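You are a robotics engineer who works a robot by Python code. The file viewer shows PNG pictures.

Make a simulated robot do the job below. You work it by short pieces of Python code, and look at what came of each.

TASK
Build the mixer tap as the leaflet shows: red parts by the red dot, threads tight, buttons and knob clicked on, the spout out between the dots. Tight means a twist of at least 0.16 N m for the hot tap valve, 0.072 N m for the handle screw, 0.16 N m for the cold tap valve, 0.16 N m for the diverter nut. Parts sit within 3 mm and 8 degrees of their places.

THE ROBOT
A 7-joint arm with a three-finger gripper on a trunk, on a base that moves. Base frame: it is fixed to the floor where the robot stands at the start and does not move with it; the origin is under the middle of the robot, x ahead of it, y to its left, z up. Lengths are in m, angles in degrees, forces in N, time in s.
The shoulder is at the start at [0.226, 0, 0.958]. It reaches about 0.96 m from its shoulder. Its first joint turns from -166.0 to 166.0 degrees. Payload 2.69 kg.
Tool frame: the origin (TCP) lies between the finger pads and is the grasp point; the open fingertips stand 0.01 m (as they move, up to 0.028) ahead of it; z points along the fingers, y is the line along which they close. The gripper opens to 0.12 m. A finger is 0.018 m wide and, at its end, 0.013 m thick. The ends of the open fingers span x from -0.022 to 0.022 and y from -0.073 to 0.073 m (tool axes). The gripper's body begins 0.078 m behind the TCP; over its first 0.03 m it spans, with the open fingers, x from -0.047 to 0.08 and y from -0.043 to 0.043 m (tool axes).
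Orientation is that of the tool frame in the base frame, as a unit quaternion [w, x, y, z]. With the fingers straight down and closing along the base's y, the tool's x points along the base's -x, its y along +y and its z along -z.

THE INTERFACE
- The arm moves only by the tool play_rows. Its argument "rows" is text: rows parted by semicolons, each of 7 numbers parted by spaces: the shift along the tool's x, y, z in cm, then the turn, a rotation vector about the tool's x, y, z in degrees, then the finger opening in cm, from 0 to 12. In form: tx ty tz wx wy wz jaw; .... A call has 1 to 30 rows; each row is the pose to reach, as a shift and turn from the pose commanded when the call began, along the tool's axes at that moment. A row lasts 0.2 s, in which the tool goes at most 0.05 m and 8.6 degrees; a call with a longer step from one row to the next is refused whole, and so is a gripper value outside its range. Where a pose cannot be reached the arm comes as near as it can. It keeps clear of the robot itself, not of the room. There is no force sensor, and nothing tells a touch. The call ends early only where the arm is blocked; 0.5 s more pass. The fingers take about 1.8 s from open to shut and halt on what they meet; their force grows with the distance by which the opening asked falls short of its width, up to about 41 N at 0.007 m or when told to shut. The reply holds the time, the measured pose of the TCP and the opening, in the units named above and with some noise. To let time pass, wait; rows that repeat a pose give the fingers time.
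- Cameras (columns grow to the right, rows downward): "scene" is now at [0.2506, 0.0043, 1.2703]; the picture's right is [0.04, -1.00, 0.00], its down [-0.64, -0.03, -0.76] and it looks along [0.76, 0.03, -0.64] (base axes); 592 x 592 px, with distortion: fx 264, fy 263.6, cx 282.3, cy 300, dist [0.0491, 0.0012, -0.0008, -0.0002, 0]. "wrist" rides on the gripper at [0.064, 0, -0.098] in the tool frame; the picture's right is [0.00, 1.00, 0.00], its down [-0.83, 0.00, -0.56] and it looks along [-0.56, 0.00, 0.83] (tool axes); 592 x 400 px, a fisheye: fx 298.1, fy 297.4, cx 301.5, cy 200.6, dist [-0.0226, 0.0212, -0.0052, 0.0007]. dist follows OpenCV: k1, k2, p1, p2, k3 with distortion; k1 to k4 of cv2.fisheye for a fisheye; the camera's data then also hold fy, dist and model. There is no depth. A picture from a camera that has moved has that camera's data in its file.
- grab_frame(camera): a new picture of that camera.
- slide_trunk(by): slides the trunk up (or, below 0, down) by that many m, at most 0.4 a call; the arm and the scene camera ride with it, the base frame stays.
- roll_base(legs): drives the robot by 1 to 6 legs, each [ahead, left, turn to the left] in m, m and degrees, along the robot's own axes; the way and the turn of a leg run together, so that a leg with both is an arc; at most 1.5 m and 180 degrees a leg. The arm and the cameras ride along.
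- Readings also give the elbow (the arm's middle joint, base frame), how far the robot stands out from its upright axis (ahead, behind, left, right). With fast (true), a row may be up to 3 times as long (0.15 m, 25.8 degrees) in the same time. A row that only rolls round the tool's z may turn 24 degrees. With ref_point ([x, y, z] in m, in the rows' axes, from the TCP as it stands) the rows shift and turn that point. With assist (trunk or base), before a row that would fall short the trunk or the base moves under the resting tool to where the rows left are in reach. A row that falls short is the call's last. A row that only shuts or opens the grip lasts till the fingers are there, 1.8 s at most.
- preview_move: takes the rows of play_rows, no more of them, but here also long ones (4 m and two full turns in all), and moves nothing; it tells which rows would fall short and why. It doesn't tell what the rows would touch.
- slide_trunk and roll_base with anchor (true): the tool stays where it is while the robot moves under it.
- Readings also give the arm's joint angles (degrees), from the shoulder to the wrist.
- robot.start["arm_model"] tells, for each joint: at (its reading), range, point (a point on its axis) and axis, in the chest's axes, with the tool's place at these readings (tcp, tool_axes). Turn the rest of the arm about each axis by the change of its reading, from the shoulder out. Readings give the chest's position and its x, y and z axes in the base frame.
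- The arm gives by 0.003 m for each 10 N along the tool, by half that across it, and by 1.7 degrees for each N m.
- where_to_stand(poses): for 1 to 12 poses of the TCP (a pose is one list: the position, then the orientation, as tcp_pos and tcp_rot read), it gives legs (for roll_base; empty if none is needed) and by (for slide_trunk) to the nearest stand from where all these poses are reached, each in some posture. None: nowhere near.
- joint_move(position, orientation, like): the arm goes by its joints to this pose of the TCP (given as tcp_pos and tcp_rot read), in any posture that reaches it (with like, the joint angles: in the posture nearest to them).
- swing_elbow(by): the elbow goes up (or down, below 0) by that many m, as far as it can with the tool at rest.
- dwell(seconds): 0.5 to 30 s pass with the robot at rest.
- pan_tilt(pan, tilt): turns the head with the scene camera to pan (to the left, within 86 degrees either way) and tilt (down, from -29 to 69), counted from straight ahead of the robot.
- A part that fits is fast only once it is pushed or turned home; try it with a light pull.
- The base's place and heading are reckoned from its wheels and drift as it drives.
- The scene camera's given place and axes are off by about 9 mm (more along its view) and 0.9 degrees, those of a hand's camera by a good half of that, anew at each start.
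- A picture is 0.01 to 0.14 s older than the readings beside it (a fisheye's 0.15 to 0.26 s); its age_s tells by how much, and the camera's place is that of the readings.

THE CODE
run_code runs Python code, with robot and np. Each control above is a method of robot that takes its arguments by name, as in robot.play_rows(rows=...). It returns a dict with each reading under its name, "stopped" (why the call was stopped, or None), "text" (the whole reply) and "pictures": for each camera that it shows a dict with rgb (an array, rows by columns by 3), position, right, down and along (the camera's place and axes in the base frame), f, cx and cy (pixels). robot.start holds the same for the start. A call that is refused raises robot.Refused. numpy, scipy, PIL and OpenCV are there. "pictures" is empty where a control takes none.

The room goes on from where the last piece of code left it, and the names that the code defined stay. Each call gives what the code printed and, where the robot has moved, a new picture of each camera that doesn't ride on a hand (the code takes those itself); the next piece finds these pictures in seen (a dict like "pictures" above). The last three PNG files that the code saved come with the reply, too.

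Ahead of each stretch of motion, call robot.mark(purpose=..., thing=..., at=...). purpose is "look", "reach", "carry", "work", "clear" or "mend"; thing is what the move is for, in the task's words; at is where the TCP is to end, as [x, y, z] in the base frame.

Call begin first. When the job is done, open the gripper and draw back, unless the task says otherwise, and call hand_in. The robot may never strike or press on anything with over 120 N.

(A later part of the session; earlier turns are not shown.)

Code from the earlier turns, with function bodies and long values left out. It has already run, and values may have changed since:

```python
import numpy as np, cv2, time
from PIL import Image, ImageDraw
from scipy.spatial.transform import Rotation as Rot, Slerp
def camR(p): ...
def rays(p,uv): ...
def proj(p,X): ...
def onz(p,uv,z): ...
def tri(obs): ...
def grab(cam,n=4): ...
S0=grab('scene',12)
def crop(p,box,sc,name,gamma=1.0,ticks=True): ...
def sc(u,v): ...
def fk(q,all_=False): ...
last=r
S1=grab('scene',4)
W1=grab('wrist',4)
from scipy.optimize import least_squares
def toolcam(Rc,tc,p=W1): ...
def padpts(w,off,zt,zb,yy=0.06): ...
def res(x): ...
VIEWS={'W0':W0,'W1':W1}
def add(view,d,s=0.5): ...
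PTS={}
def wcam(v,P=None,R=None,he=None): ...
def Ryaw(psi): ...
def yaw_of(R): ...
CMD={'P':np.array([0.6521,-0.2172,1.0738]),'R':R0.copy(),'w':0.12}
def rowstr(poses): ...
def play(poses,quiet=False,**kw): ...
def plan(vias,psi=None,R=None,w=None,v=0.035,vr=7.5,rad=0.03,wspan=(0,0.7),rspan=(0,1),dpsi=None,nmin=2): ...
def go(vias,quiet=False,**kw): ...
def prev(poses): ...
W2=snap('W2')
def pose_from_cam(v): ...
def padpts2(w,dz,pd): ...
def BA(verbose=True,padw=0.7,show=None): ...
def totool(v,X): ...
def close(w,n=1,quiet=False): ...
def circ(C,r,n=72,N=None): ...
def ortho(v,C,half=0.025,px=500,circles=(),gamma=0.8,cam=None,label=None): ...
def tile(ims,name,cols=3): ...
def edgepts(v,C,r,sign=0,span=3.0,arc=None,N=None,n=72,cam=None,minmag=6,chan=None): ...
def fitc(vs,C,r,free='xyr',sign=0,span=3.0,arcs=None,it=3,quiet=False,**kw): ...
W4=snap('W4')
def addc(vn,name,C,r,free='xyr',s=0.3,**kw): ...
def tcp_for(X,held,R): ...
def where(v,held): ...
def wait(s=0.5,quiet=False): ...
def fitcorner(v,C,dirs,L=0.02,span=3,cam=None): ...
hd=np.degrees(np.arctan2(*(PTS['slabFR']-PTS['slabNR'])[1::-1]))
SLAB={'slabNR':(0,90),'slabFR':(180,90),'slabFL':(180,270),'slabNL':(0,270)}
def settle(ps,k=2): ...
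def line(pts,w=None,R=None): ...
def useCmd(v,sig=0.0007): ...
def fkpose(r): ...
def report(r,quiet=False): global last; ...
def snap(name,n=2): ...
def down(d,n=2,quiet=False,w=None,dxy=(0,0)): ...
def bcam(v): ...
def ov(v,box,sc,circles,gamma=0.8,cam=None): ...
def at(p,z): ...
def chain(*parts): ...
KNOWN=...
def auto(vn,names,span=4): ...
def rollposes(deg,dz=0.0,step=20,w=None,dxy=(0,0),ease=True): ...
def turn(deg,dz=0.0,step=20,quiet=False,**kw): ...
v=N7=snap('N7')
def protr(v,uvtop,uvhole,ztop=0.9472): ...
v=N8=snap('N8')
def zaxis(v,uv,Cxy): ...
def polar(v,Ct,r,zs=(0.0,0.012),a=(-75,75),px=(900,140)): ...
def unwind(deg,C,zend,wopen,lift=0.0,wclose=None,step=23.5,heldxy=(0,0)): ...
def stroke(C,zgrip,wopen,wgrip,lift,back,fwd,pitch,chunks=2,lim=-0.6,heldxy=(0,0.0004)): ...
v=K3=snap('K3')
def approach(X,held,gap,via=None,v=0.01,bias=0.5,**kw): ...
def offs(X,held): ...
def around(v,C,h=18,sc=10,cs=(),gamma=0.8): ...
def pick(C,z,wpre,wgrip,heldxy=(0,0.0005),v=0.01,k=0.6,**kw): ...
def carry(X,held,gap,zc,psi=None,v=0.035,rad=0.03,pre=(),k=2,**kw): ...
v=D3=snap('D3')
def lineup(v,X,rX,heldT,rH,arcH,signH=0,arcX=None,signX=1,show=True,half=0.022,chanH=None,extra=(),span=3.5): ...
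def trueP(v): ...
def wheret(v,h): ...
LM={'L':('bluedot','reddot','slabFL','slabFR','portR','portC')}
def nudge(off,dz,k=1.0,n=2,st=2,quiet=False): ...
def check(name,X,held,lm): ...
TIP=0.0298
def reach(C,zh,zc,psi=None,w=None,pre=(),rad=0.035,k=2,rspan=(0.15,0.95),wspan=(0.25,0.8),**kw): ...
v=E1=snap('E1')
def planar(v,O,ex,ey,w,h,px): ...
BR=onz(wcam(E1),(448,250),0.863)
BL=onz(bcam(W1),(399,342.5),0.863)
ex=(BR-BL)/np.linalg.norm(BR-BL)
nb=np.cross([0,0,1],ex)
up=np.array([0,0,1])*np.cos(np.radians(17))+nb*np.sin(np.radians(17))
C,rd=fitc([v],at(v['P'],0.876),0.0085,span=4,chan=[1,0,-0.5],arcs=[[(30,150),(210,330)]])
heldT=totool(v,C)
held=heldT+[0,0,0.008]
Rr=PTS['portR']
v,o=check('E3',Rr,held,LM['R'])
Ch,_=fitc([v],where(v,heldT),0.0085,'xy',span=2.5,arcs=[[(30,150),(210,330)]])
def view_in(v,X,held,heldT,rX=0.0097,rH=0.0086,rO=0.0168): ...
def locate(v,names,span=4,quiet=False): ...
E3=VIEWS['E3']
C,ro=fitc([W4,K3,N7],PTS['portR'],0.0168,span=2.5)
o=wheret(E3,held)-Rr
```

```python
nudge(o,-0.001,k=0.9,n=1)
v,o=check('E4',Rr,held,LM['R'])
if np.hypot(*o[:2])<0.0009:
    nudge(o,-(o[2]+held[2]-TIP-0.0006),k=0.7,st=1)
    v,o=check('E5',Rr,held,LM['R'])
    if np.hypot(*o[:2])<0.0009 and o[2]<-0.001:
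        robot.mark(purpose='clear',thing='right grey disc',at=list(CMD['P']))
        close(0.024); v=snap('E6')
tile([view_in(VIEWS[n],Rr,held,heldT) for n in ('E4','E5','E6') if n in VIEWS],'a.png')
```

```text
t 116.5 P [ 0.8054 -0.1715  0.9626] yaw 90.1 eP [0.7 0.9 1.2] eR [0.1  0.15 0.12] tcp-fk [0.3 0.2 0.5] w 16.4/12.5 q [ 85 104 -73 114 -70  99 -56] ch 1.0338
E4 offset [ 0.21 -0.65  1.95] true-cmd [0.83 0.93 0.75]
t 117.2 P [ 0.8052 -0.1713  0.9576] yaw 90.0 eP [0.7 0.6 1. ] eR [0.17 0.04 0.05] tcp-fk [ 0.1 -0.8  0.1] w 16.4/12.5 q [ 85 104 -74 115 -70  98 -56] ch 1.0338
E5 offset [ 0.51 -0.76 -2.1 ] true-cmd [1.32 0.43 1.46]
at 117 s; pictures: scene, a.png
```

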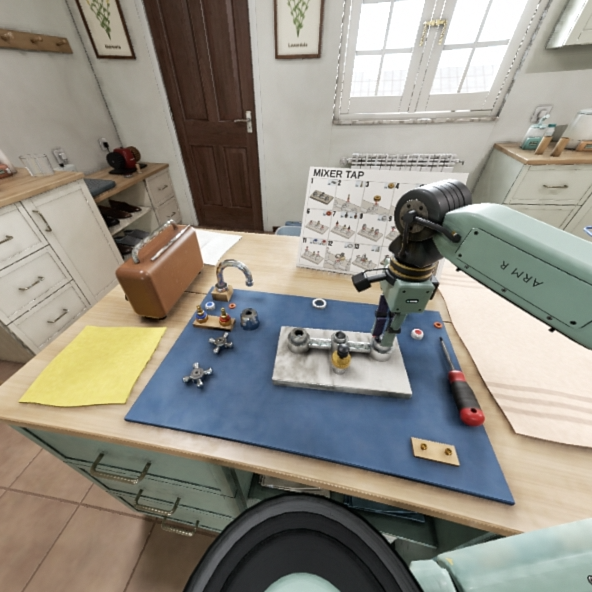

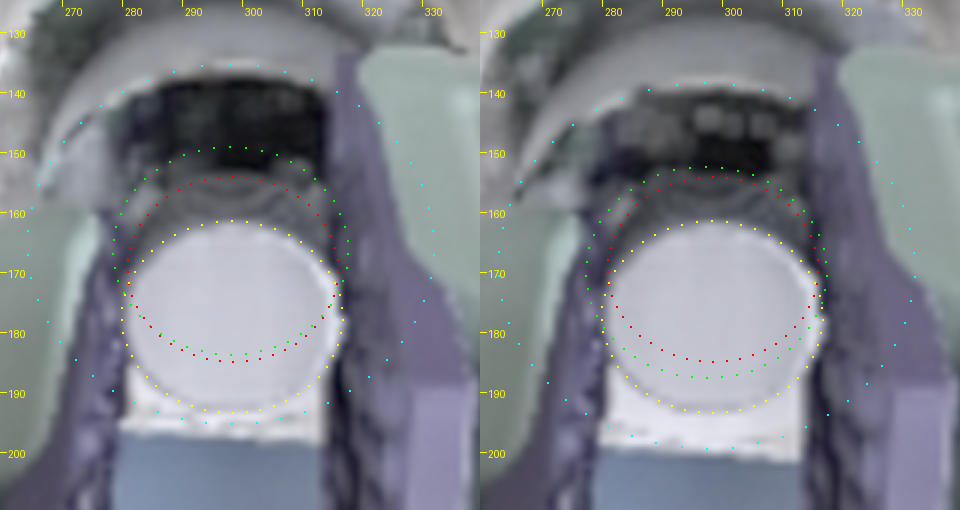

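```python
robot.mark(purpose='clear',thing='right grey disc',at=list(CMD['P']))
close(0.024); E6=snap('E6')
robot.mark(purpose='reach',thing='right red washer',at=list(at(PTS['washerR'],0.899)))
ps=reach(PTS['washerR'],0.915,0.975,w=0.027,rad=0.03); play(ps)
v=F1=snap('F1')
C,rw=fitc([v],PTS['washerR'],0.0086,span=5,chan=[1,0,-1],sign=-1,arcs=[[(160,380)]]); Ci,ri=fitc([v],PTS['washerR'],0.004,span=4,chan=[1,0,0],sign=1); print(totool(v,C)*1000)
tile([view_in(E6,Rr,held,heldT),ortho(v,PTS['washerR'],0.02,circles=[(C,rw),(Ci,ri),(at(C,0.868),rw,'red')])],'a.png')
```

```text
t 117.8 P [ 0.8052 -0.1713  0.9576] yaw 90.0 eP [0.7 0.6 1. ] eR [0.17 0.04 0.05] tcp-fk [ 0.1 -0.8  0. ] w 23.3/24.0 q [ 85 104 -74 115 -70  98 -56] ch 1.0338
t 120.5 P [ 0.9097 -0.334   0.916 ] yaw 90.1 eP [ 0.9 -0.4  1.8] eR [0.16 0.1  0.08] tcp-fk [ 1.1 -0.4  0.6] w 26.3/27.0 q [ 75  99 -83  78 -82  98 -85] ch 1.0338
fit C [ 0.9083 -0.3349  0.8715] r 8.55 n 45 med px 0.16
fit C [ 0.9085 -0.335   0.8715] r 3.92 n 72 med px 0.21
[-0.9332 -1.3246 44.5012]
at 121 s; pictures: scene, a.png
```

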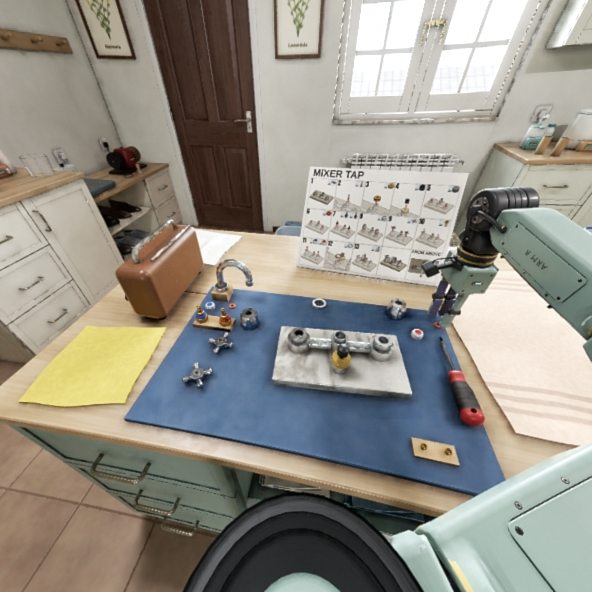

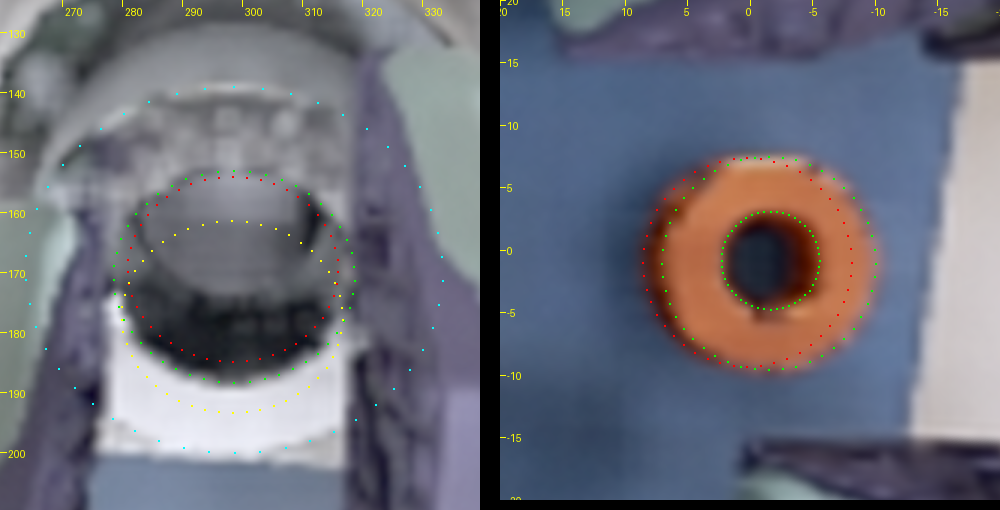

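```python
PTS['washerR']=(C+Ci)/2
pick(PTS['washerR'],0.8986,0.023,0.013,k=0.7)
v=F2=snap('F2')
C,rw=fitc([v],at(v['P'],0.8715),0.0086,span=4,chan=[1,0,-1],sign=-1,arcs=[[(210,330)]]); Ci,ri=fitc([v],C,0.0039,span=3,chan=[1,0,0],sign=1); heldT=totool(v,Ci); print(heldT*1000)
tile([ortho(v,Ci,0.02,circles=[(Ci,0.0086),(Ci,ri),(at(Ci,0.868),0.0086,'red')])],'a.png')
```

```text
t 122.0 P [ 0.9092 -0.3355  0.8979] yaw 90.0 eP [ 1.9 -0.8  0.5] eR [ 0.17 -0.02  0.01] tcp-fk [ 0.  -0.8  1.7] w 15.7/13.0 q [ 75  98 -84  79 -83  97 -85] ch 1.0338
fit C [ 0.9088 -0.3347  0.8715] r 8.73 n 25 med px 0.20
fit C [ 0.9087 -0.3351  0.8715] r 4.27 n 72 med px 0.30
[ 0.4135 -0.3849 26.3808]
at 122 s; pictures: scene, a.png
```

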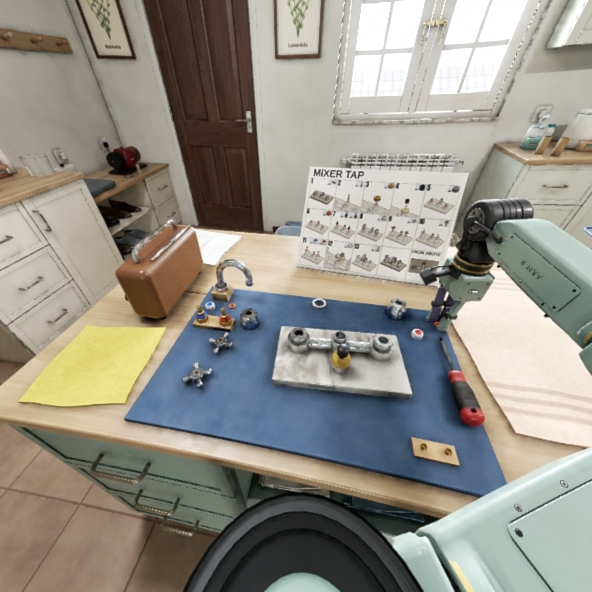

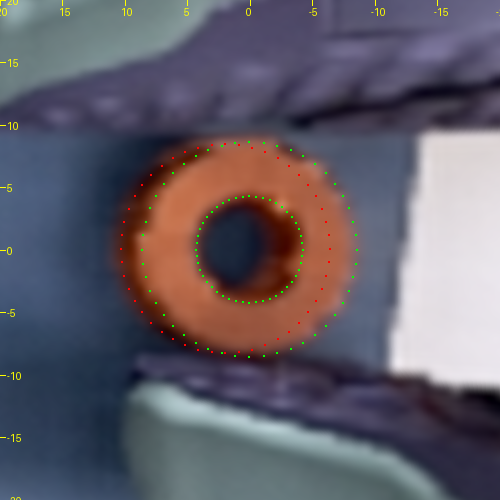

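```python
heldT=np.array([0.0004,0.0005,0.0264]); held=heldT+[0,0,0.0035]
robot.mark(purpose='carry',thing='right red washer',at=list(at(Rr,0.957)))
BIAS=np.array([0.0007,0.0009,0.0008])
play(carry(Rr,held,0.004,0.975))
v=snap('F3'); locate(v,LM['R'])
C,rw=fitc([v],where(v,heldT),0.0086,span=4,chan=[1,0,-1],sign=-1,arcs=[[(210,330)]]); Ci,ri=fitc([v],C,0.004,span=3,chan=[1,0,0],sign=1)
heldT=totool(v,Ci); held=heldT+[0,0,0.0035]; o=wheret(v,held)-Rr; print(heldT*1000,totool(v,C)*1000,o*1000)
tile([view_in(v,Rr,held,heldT)],'a.png')
```

```text
t 124.7 P [ 0.8048 -0.1706  0.959 ] yaw 90.1 eP [ 0.3  0.7 -1. ] eR [ 0.13 -0.05  0.09] tcp-fk [ 0.  -0.6  1.8] w 15.7/13.0 q [ 85 104 -74 115 -70  99 -56] ch 1.0338
F3 pic pose [ 0.8053 -0.1704  0.9583] dv [ 0.56  0.21 -0.69] [-0.04  0.01 -0.01] res [-0.3  1.2 -0.2  1.1  2.7 -2.2]
fit C [ 0.8052 -0.1701  0.9326] r 8.47 n 25 med px 0.13
fit C [ 0.8053 -0.1709  0.9326] r 4.25 n 72 med px 0.33
[-0.2569  0.6527 26.4002] [ 0.488   0.5483 26.3998] [ 0.2031 -0.7232  1.4942]
at 125 s; pictures: scene, a.png
```

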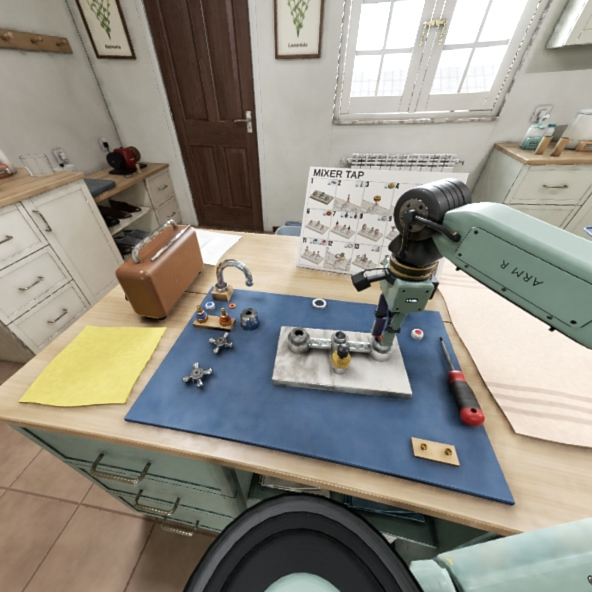

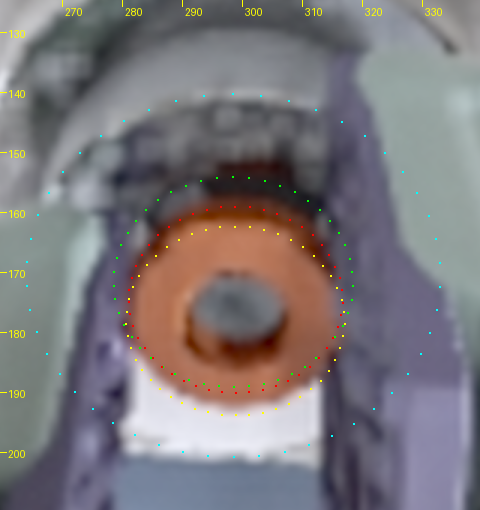

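```python
heldT=np.array([0.0003,0.00055,0.0264]); held=heldT+[0,0,0.0035]; o=wheret(v,held)-Rr
nudge(o,-0.0019,k=0.7,n=1,st=2)
v,o=check('F4',Rr,held,LM['R'])
if np.hypot(*o[:2])<0.0008:
    robot.mark(purpose='clear',thing='right red washer',at=list(CMD['P']))
    play(line([CMD['P'],CMD['P']+[0,0,0.001]],w=0.024)); v=snap('F5')
tile([view_in(VIEWS[n],Rr,held,heldT) for n in ('F4','F5') if n in VIEWS],'a.png')
```

```text
t 125.4 P [ 0.8048 -0.1718  0.957 ] yaw 90.1 eP [ 0.4 -0.6 -1.1] eR [0.14 0.03 0.07] tcp-fk [-0.6 -0.2  1.7] w 15.7/13.0 q [ 85 104 -74 115 -70  98 -56] ch 1.0338
F4 offset [ 0.07 -1.11 -0.66] true-cmd [ 0.87 -0.22 -1.96]
at 125 s; pictures: scene, a.png
```

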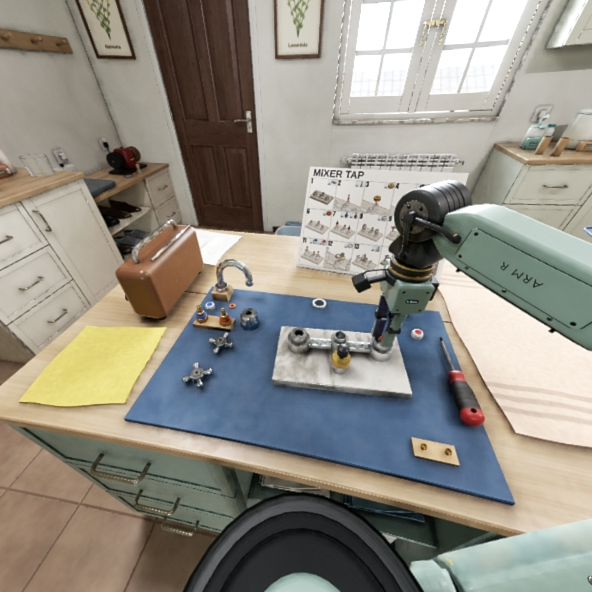

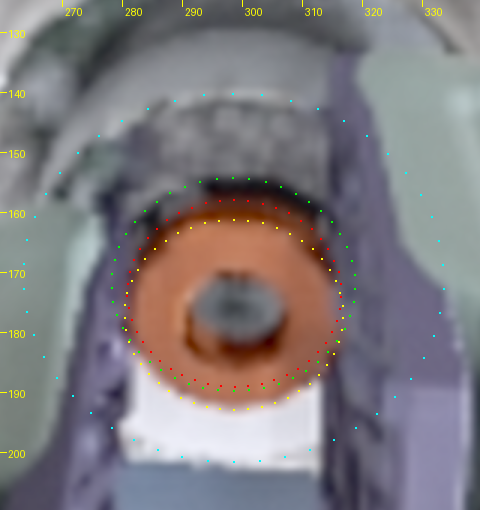

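```python
nudge(o,-0.0004,k=0.9,n=1,st=2)
v,o=check('F4',Rr,held,LM['R'])
if np.hypot(*o[:2])<0.0008:
    robot.mark(purpose='clear',thing='right red washer',at=list(CMD['P']))
    play(line([CMD['P'],CMD['P'],CMD['P']+[0,0,0.001]],w=0.024)); v=snap('F5')
tile([view_in(VIEWS[n],Rr,held,heldT) for n in ('F4','F5') if n in VIEWS],'a.png')
```

```text
t 126.1 P [ 0.8049 -0.1701  0.9568] yaw 90.1 eP [ 0.6  0.  -0.9] eR [0.14 0.13 0.06] tcp-fk [ 0.1 -0.6  0.8] w 15.7/13.0 q [ 85 104 -74 115 -70  98 -56] ch 1.0338
F4 offset [ 0.04 -0.22 -0.52] true-cmd [ 0.91 -0.38 -1.42]
t 127.2 P [ 0.8048 -0.1702  0.9574] yaw 90.0 eP [ 0.4 -0.  -1.3] eR [0.12 0.09 0.04] tcp-fk [ 0.2 -0.3  0.6] w 24.3/24.0 q [ 85 104 -74 115 -70  98 -56] ch 1.0338
at 127 s; pictures: scene, a.png
```

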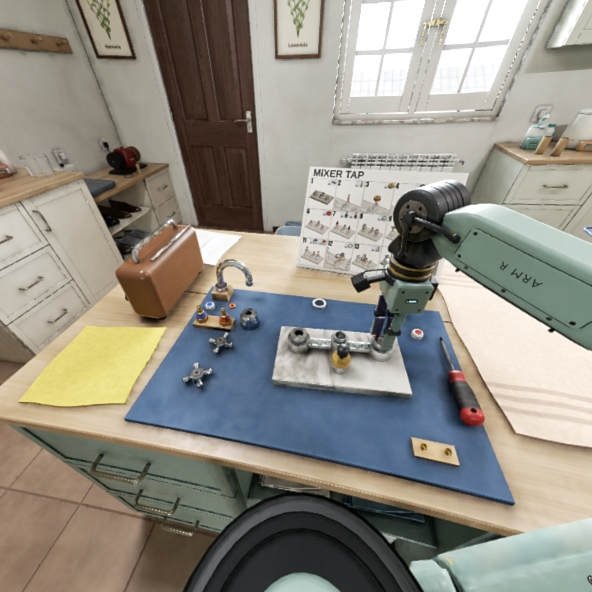

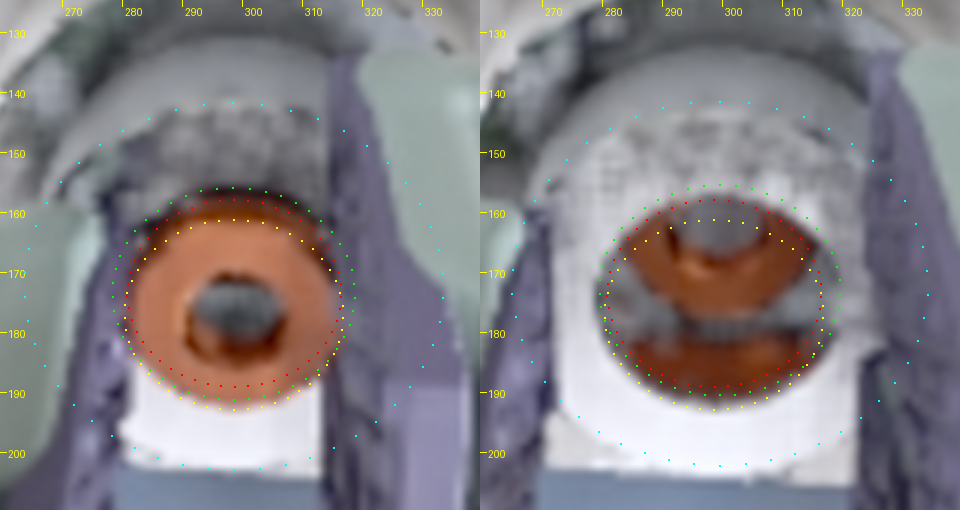

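```python
tile([crop(S1,(260,315,420,405),6,None)],'a.png')
S2=grab('scene',6)
crop(S2,(175,250,285,395),8,'b.png')
tile([crop(W2,(520,230,592,380),6,None),crop(N8,(215,320,375,385),6,None)],'c.png')
```

```text
at 127 s; pictures: a.png, b.png, c.png
```

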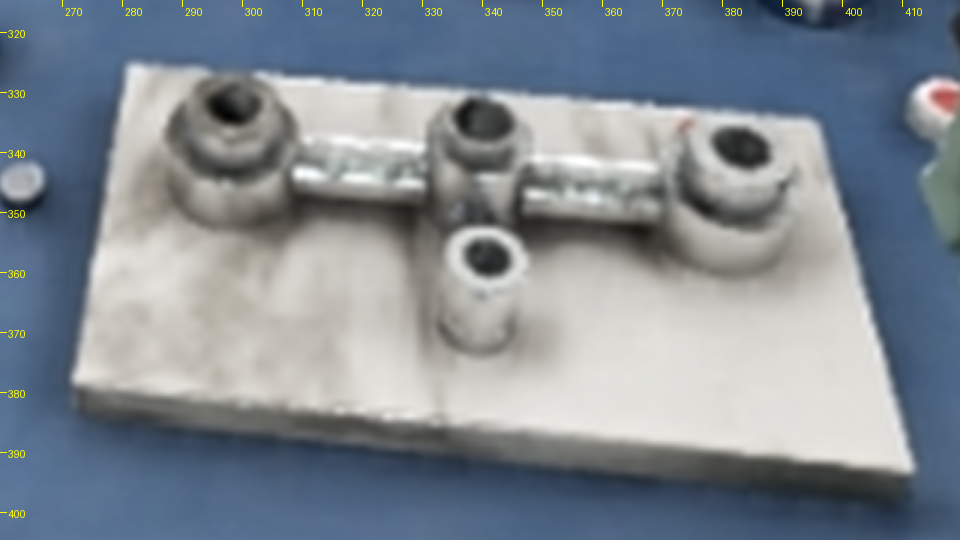

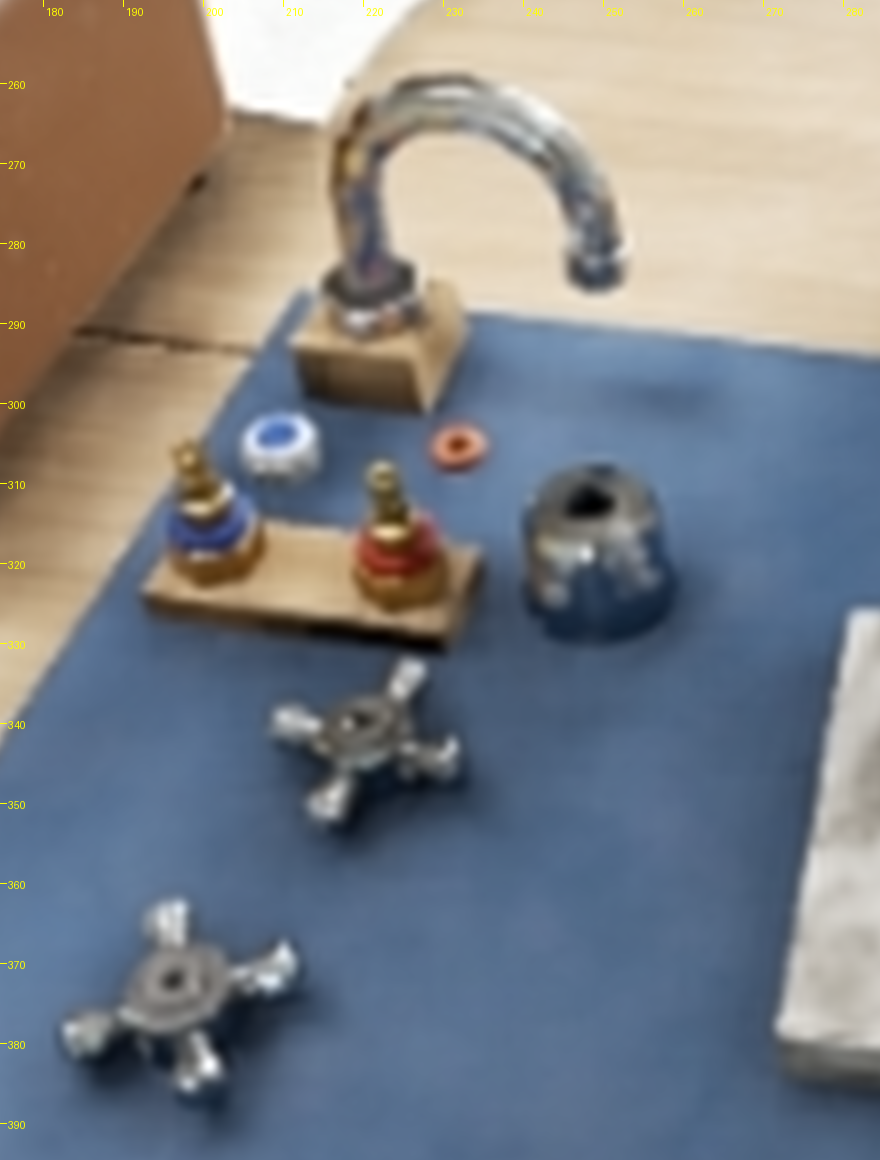

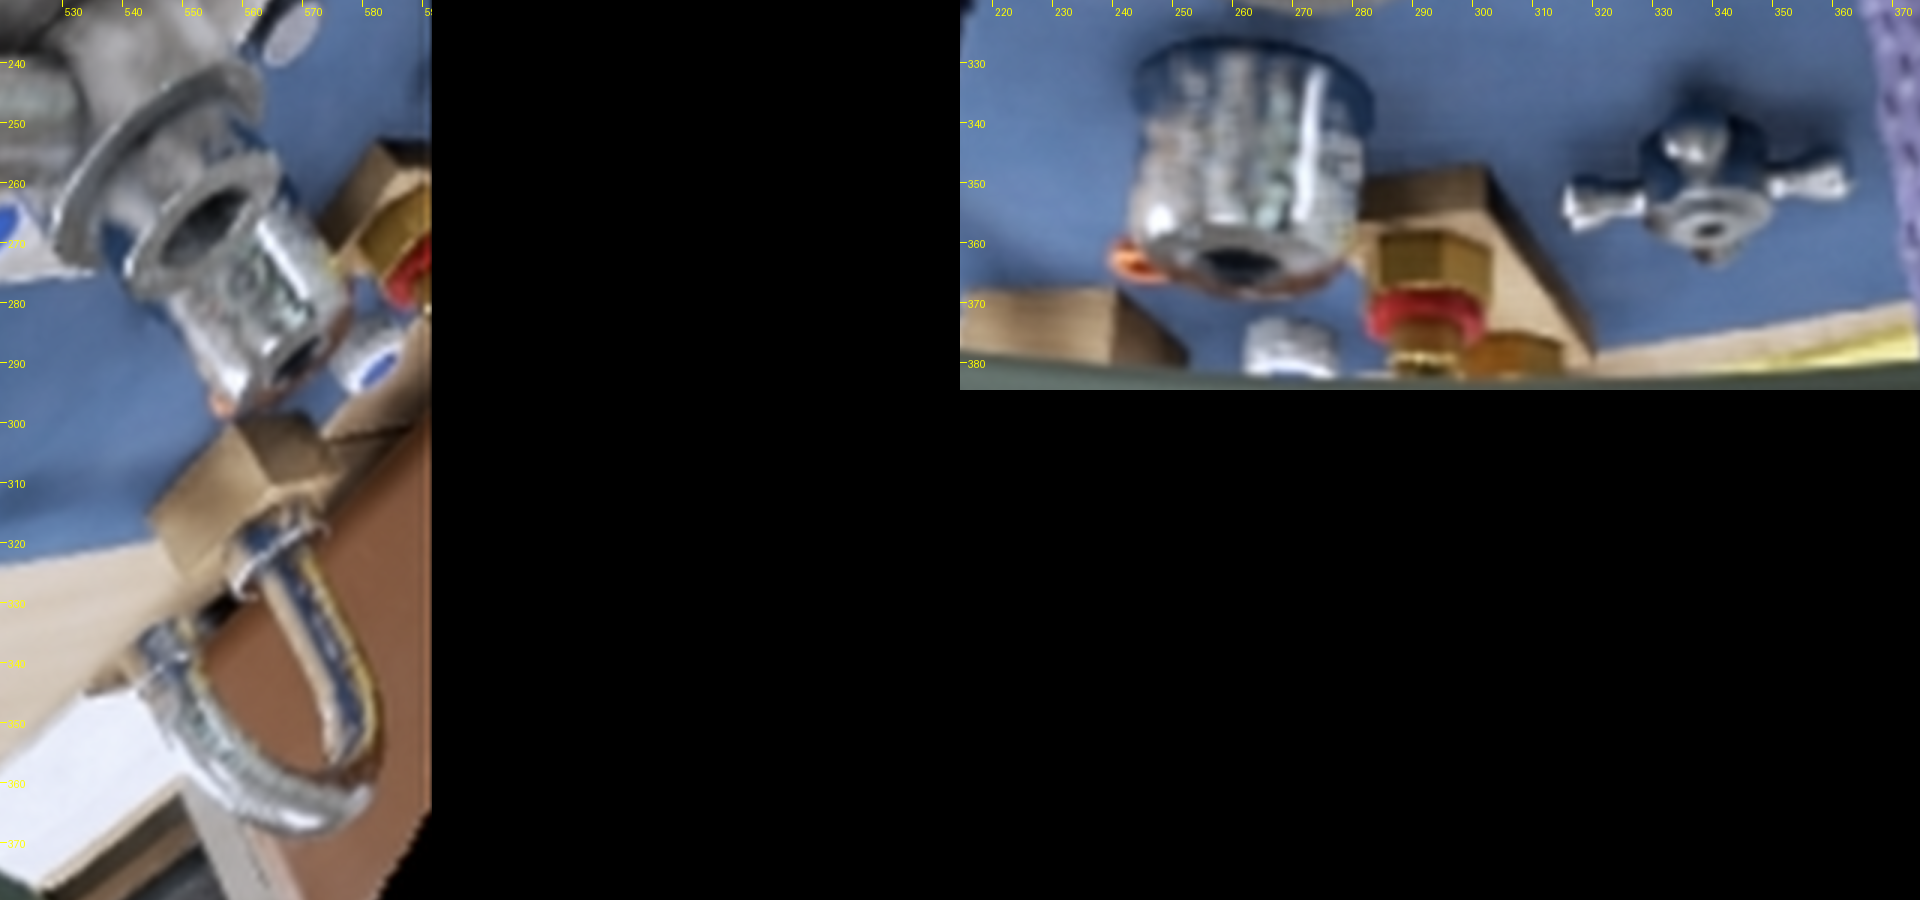

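```python
sobs={'slabNL':(271.5,378.3),'slabNR':(412,393),'slabFR':(396,334.3),'slabFL':(280.7,325.3),'portL':(298.5,332.3),'portC':(340.3,334.3),'portR':(383.3,339),'portD':(340.7,357.6),'discL':(263.5,344.8),'blk1':(459.8,465.2),'blk2':(413.5,455.5),'blk3':(410.7,436.3),'matNR':(515,502)}
def scam(p,x):
    o=dict(p); o['position']=p['position']+x[:3]; o['right'],o['down'],o['along']=(Rot.from_rotvec(x[3:]).as_matrix()@camR(p)).T; return o
PTS['slabNL']=PTS.get('slabNL'); ks=[k for k in sobs if k not in('blk1','blk2','matNR')]
def res(x): return np.r_[(proj(scam(S1,x),np.array([PTS[k] for k in ks]))-np.array([sobs[k] for k in ks])).ravel()/0.3,x[:3]/0.008,x[3:]/0.012]
o=least_squares(res,np.zeros(6),x_scale=1e-3); SX=o.x; print(SX,(o.fun*0.3).round(1)); SC=scam(S1,SX); SC['rgb']=S2['rgb']
T3=lambda *ob: tri([(c if 'sig' not in c else bcam(c),np.array(u,float)) for c,u in ob])
print('washerL',onz(SC,(231.8,305),0.8718)); print('bluebtn',onz(SC,(209.3,303.7),0.8800),T3((SC,(209.3,303.7)),(W2,(582.8,291))))
print('shroudL',T3((SC,(248.3,312)),(W2,(569,289.3)),(N8,(261.5,363.7))))
print('nozzle',T3((SC,(249,283)),(W2,(546.5,336))))
print('sp collar',T3((SC,(220.8,285)),(W2,(566,322.5))))
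print('sp apex',T3((SC,(232,262)),(W2,(569,364.5))))
print('blk corner',T3((SC,(228,300.8)),(W2,(558,300))),T3((SC,(227,294)),(W2,(566,311))))
print('red top',T3((SC,(222.3,309)),(D3,(15.5,51))),'red ring',T3((SC,(223.7,317.5)),(D3,(45,42.5))))
print('h1',T3((SC,(219.8,339.6)),(D3,(67,122.7)),(N8,(339.7,357.7))),'h2',T3((SC,(196.2,372)),(D3,(70,211))))
print('blue top',onz(SC,(198,306),0.925))
print('toaster',onz(SC,(199,272.5),0.863),onz(SC,(158,320),0.863))
```

```text
[-0.0097  0.0022 -0.0067  0.0167  0.0077  0.0046] [ 0.   0.3  0.3  0.5 -0.1 -0.   0.3 -0.3 -0.  -0.2 -0.3  0.5 -0.2  0.1 -0.1 -0.  -0.2 -0.3  0.1 -0.6 -0.4  0.1 -0.3  0.4  0.2  0.1]
washerL [0.9604 0.1773 0.8718]
bluebtn [0.9546 0.2348 0.88  ] (array([0.9561, 0.2351, 0.8795]), [array([ 0. , -0.2]), array([ 0. , -0.3])])
shroudL (array([0.9009, 0.1209, 0.9039]), [array([ 0. , -0.1]), array([0.1, 0. ]), array([ 0.1, -0.3])])
nozzle (array([0.992 , 0.1306, 0.9226]), [array([ 0., -0.]), array([ 0., -0.])])
sp collar (array([1.0081, 0.2123, 0.9028]), [array([ 0.1, -0.3]), array([ 0.1, -0.4])])
sp apex (array([1.0101, 0.1708, 0.977 ]), [array([ 0.2, -0.6]), array([ 0.3, -1.1])])
blk corner (array([0.9828, 0.1928, 0.8674]), [array([ 0. , -0.1]), array([ 0. , -0.2])]) (array([0.9782, 0.1901, 0.8956]), [array([ 0.1, -0.2]), array([ 0.1, -0.3])])
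red top (array([0.8896, 0.1788, 0.9228]), [array([-0.1, -0.2]), array([0.8, 0.2])]) red ring (array([0.8902, 0.1801, 0.8939]), [array([-0. , -0.1]), array([0.2, 0. ])])
h1 (array([0.8272, 0.1759, 0.8871]), [array([-0. , -0.3]), array([ 0. , -0.1]), array([ 0.4, -0.5])]) h2 (array([0.7421, 0.2041, 0.8863]), [array([-0.3, -0.3]), array([0.8, 0. ])])
blue top [0.8952 0.237  0.925 ]
toaster [1.1212 0.3146 0.863 ] [0.9071 0.357  0.863 ]
at 127 s; pictures: none, as the robot has not moved
```

```python
def scene_now(n=4):
    s=grab('scene',n); c=scam(s,SX); c['P'],c['R']=last['P'],last['R']; return c
Sn=scene_now(6)
def toolplane(c,y,x0=-0.07,x1=0.11,z0=-0.17,z1=0.04,s=4000):
    xs=np.arange(x1,x0,-1/s); zs=np.arange(z0,z1,1/s)
    X=np.stack([xs[None,:]+0*zs[:,None],y+0*xs[None,:]+0*zs[:,None],zs[:,None]+0*xs[None,:]],-1).reshape(-1,3)@c['R'].T+c['P']
    uv=proj(c,X).reshape(len(zs),len(xs),2).astype(np.float32)
    im=Image.fromarray((255*(np.clip(cv2.remap(np.float32(c['rgb']),uv[...,0],uv[...,1],cv2.INTER_LANCZOS4),0,255)/255)**0.7).astype(np.uint8)); d=ImageDraw.Draw(im)
    for x in range(-60,111,20):
        for z in range(-160,41,20):
            a,b=(x1-x/1000)*s,(z/1000-z0)*s; d.rectangle([a-1,b-1,a+1,b+1],fill='red')
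            if z==-160: d.text((a,2),str(x),fill='yellow')
            if x==100: d.text((2,b),str(z),fill='yellow')
    return im
tile([toolplane(Sn,-0.040),toolplane(Sn,0.0)],'a.png')
S0c=scam(S0,SX); crop(S0,(410,215,592,385),5,'b.png',gamma=0.7)
```

```text
at 127 s; pictures: a.png, b.png
```

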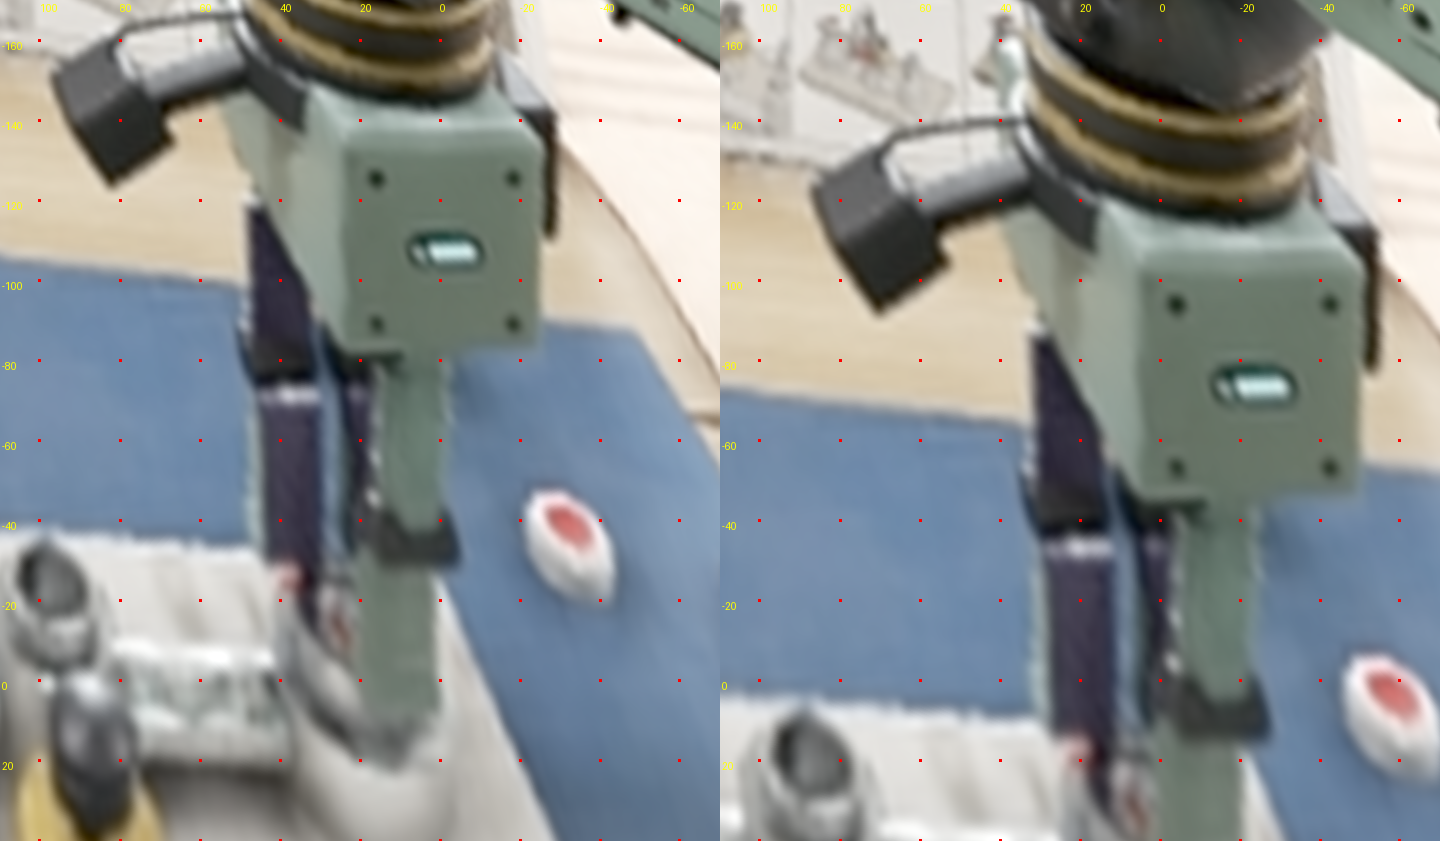

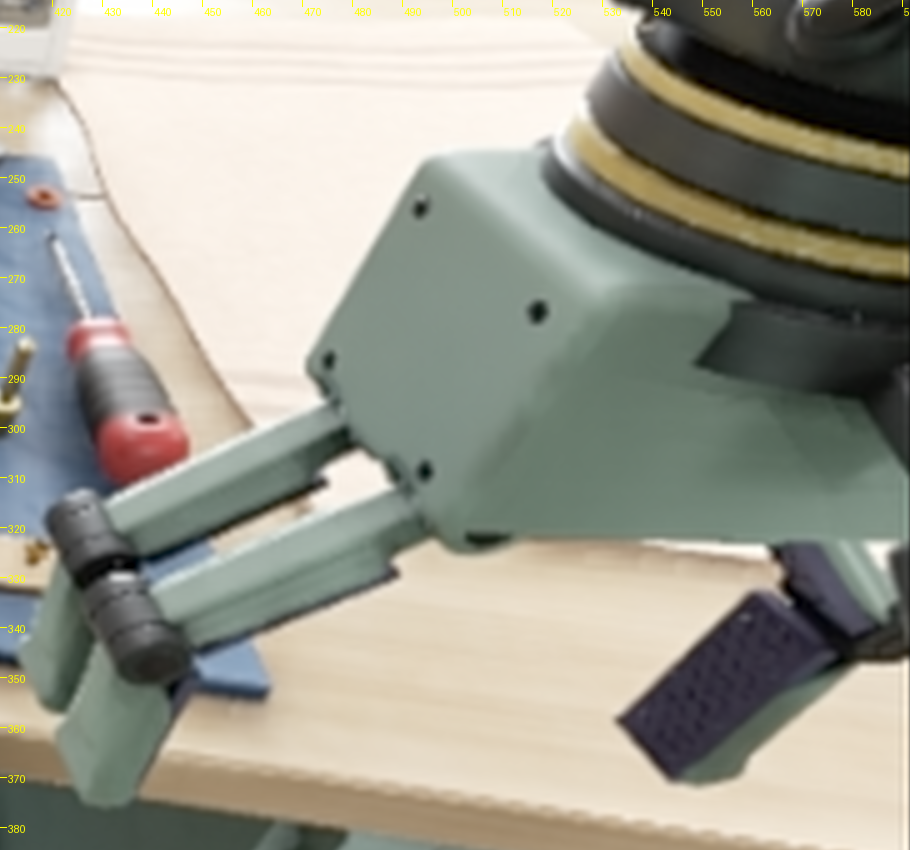

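```python
PTS.update(washerL=np.array([0.9604,0.1773,0.872]),bluebtn=np.array([0.9555,0.235,0.8797]),shroudL=np.array([0.9009,0.1209,0.9039]),redtop=np.array([0.8898,0.1795,0.9228]),h1=np.array([0.8272,0.1759,0.8868]),h2=np.array([0.7421,0.2041,0.8866]))
Rg=Ryaw(191); hx=np.array([0.006,0,0])
g=PTS['washerL']-Rg@hx
robot.mark(purpose='reach',thing='left red washer',at=list(at(g,0.899)))
ps=settle(plan([at(CMD['P']+[0.003,0.003,0],1.0),at(g+[-0.03,-0.02,0],1.005),at(g,0.985)],psi=191,w=0.026,rad=0.035,rspan=(0.12,0.95)),2); prev(ps); play(ps)
v=G1=snap('G1')
sp=[(np.array([0.992,0.1306,0.9226]),0.0095),(np.array([1.0081,0.2123,0.9028]),0.015),(np.array([1.0005,0.1712,0.977]),0.008),(PTS['washerL'],0.0086,'red'),(PTS['bluebtn'],0.007,'red'),(PTS['redtop'],0.005,'red')]
ov(v,(0,0,592,400),2.5,sp).save('a.png')
```

```text
every row is in reach
t 132.5 P [0.9547 0.1795 0.9842] yaw -169.1 eP [ 0.2  1.1 -0.8] eR [-0.12 -0.19 -0.07] tcp-fk [-0.2 -1.   1.4] w 26.4/26.0 q [ 25 112 -87  82 -68  96  70] ch 1.0327
at 133 s; pictures: scene, a.png
```

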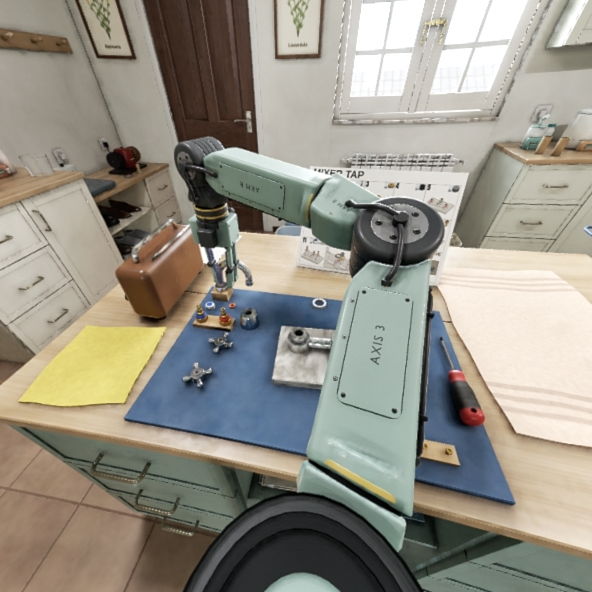

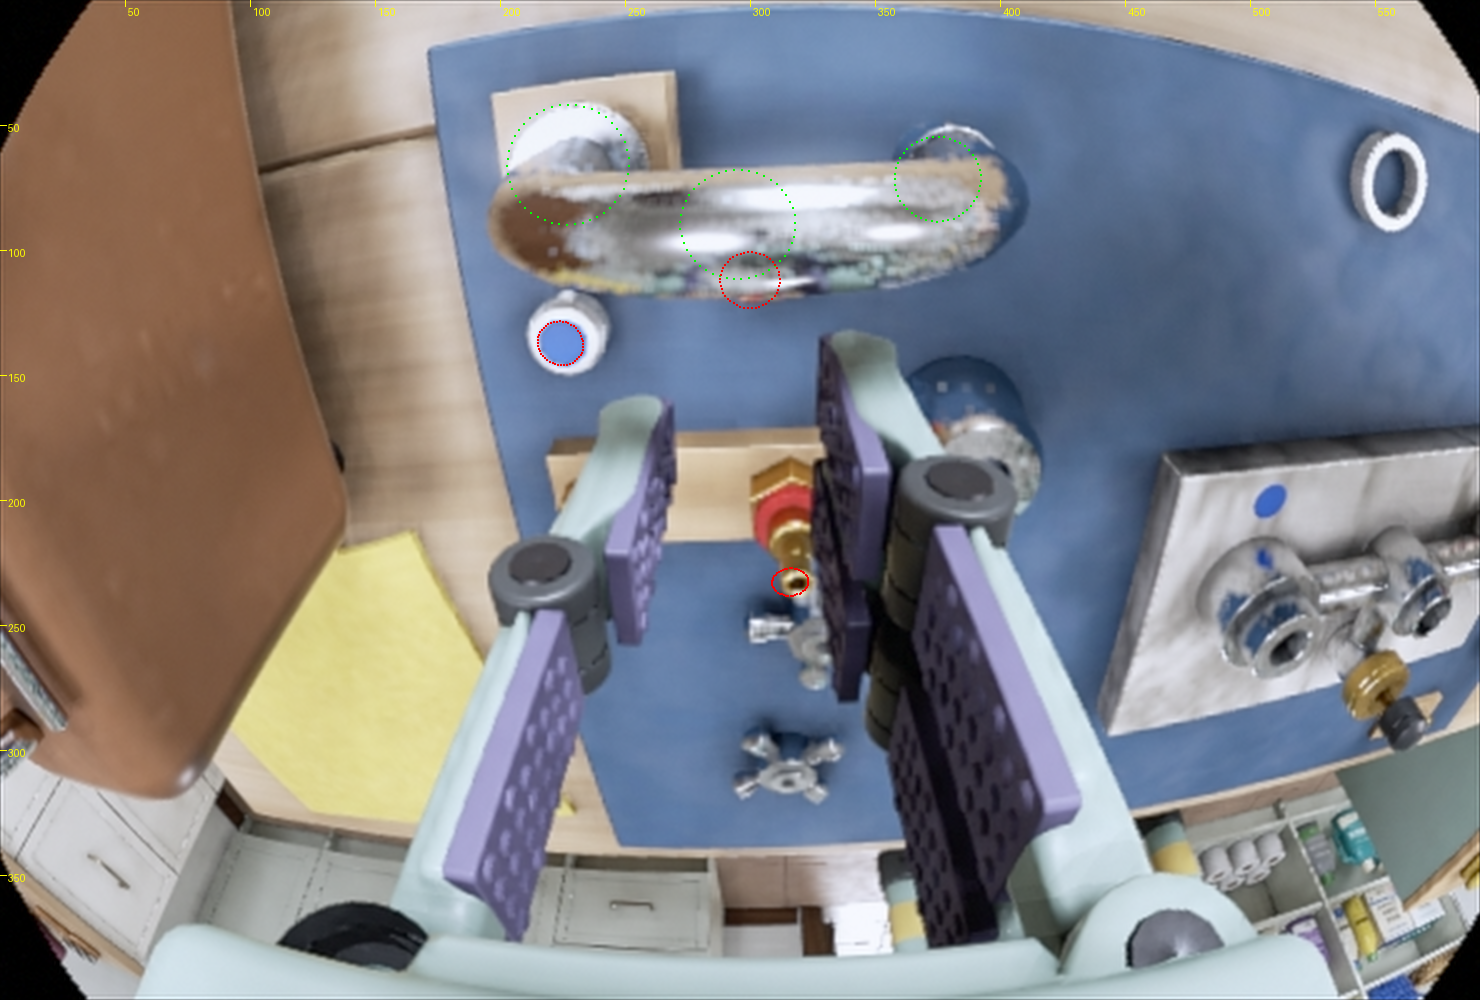

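```python
play(settle(plan([at(g-BIAS*0.5,0.916)],v=0.018),2))
v=G2=snap('G2')
C,rw=fitc([v],PTS['washerL'],0.0086,span=6,chan=[1,0,-1],sign=-1,arcs=[[(70,270)]]); Ci,ri=fitc([v],C,0.004,span=3,chan=[1,0,0],sign=1); print(totool(v,C)*1000)
Cb,rb=fitc([G1,G2],PTS['bluebtn'],0.007,'xyzr',chan=[1,0,-1],sign=1)
tile([ortho(v,PTS['washerL'],0.02,circles=[(C,rw),(Ci,ri),(at(C,0.8685),rw,'red')]),crop(v,(0,0,592,400),1.4,None)],'a.png')
```

```text
t 134.3 P [0.955  0.1785 0.9165] yaw -169.2 eP [0.8 0.5 0.5] eR [-0.18 -0.14 -0.17] tcp-fk [-0.6 -0.6  1.4] w 26.4/26.0 q [ 26 108 -91  87 -72  90  71] ch 1.0327
fit C [0.9624 0.1765 0.872 ] r 8.52 n 14 med px 0.09
fit C [0.9617 0.1767 0.872 ] r 4.49 n 70 med px 0.19
[ 7.7961  0.4003 44.4972]
fit C [0.9564 0.2338 0.8814] r 7.37 n 72 med px 0.17
at 134 s; pictures: scene, a.png
```

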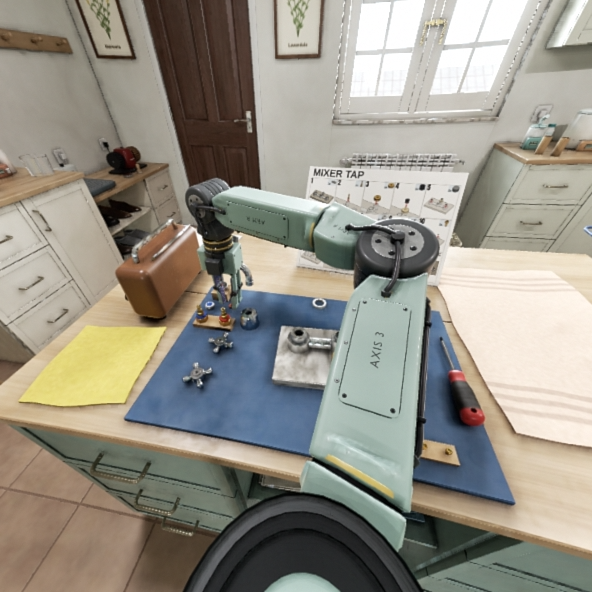

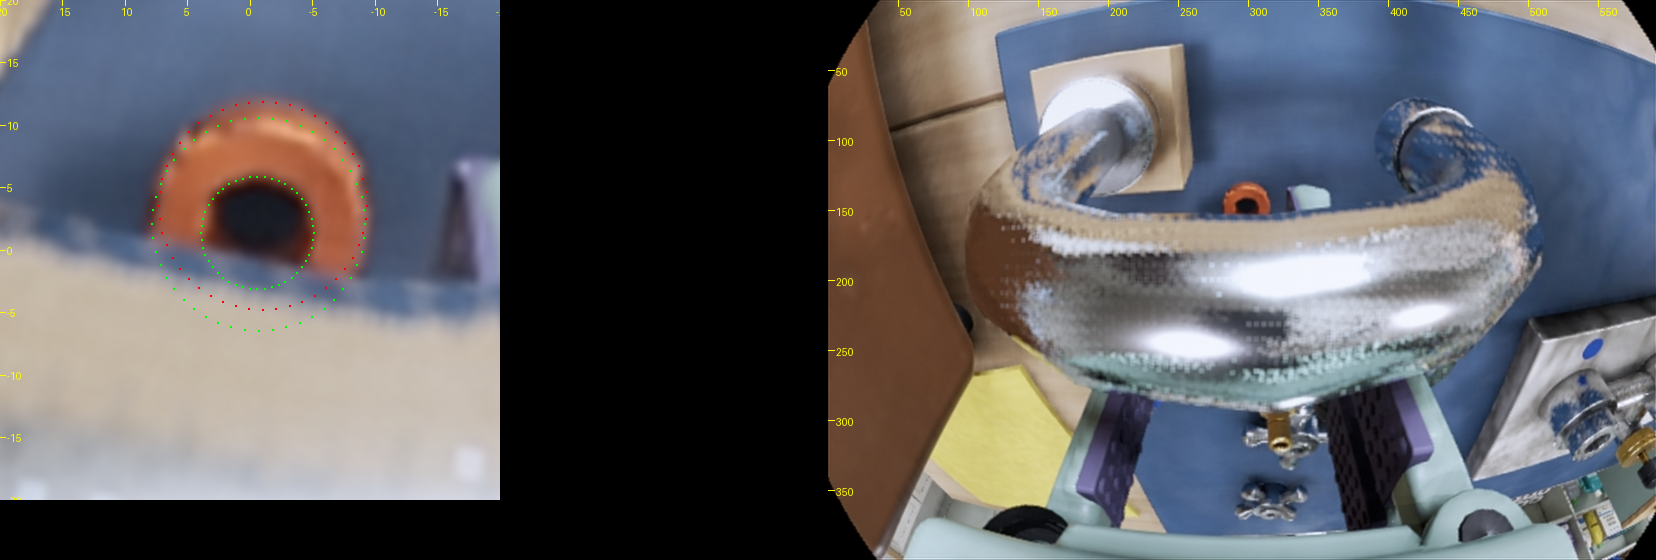

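```python
Ca=fitcorner(G1,onz(wcam(G1),(171,19.5),0.868),(173,263),L=0.02); Cc=fitcorner(G2,onz(wcam(G2),(119,22.5),0.868),(173,263),L=0.02)
X,e=tri([(wcam(G1),proj(wcam(G1),Ca)[0]),(wcam(G2),proj(wcam(G2),Cc)[0])]); print('mat FL',X,e)
PTS['washerL']=np.array([0.9618,0.1767,0.872])
zm=float(np.clip(X[2],0.8677,0.8692))
pick(PTS['washerL'],zm+0.0305,0.023,0.013,heldxy=(0.0062,0),k=0.8,v=0.008)
v=G3=snap('G3'); Sn=scene_now(2)
tile([crop(v,(0,0,592,400),1.3,None),crop(Sn,(195,230,275,330),5,None)],'a.png')
```

```text
mat FL [1.0526 0.2542 0.8675] [array([-0.,  0.]), array([-0. , -0.1])]
t 135.9 P [0.955  0.1766 0.899 ] yaw -169.1 eP [-0.  -0.9  1.2] eR [-0.13 -0.08 -0.11] tcp-fk [ 0.2 -0.2  0.2] w 16.6/13.0 q [ 27 106 -92  88 -73  89  72] ch 1.0327
at 136 s; pictures: scene, a.png
```

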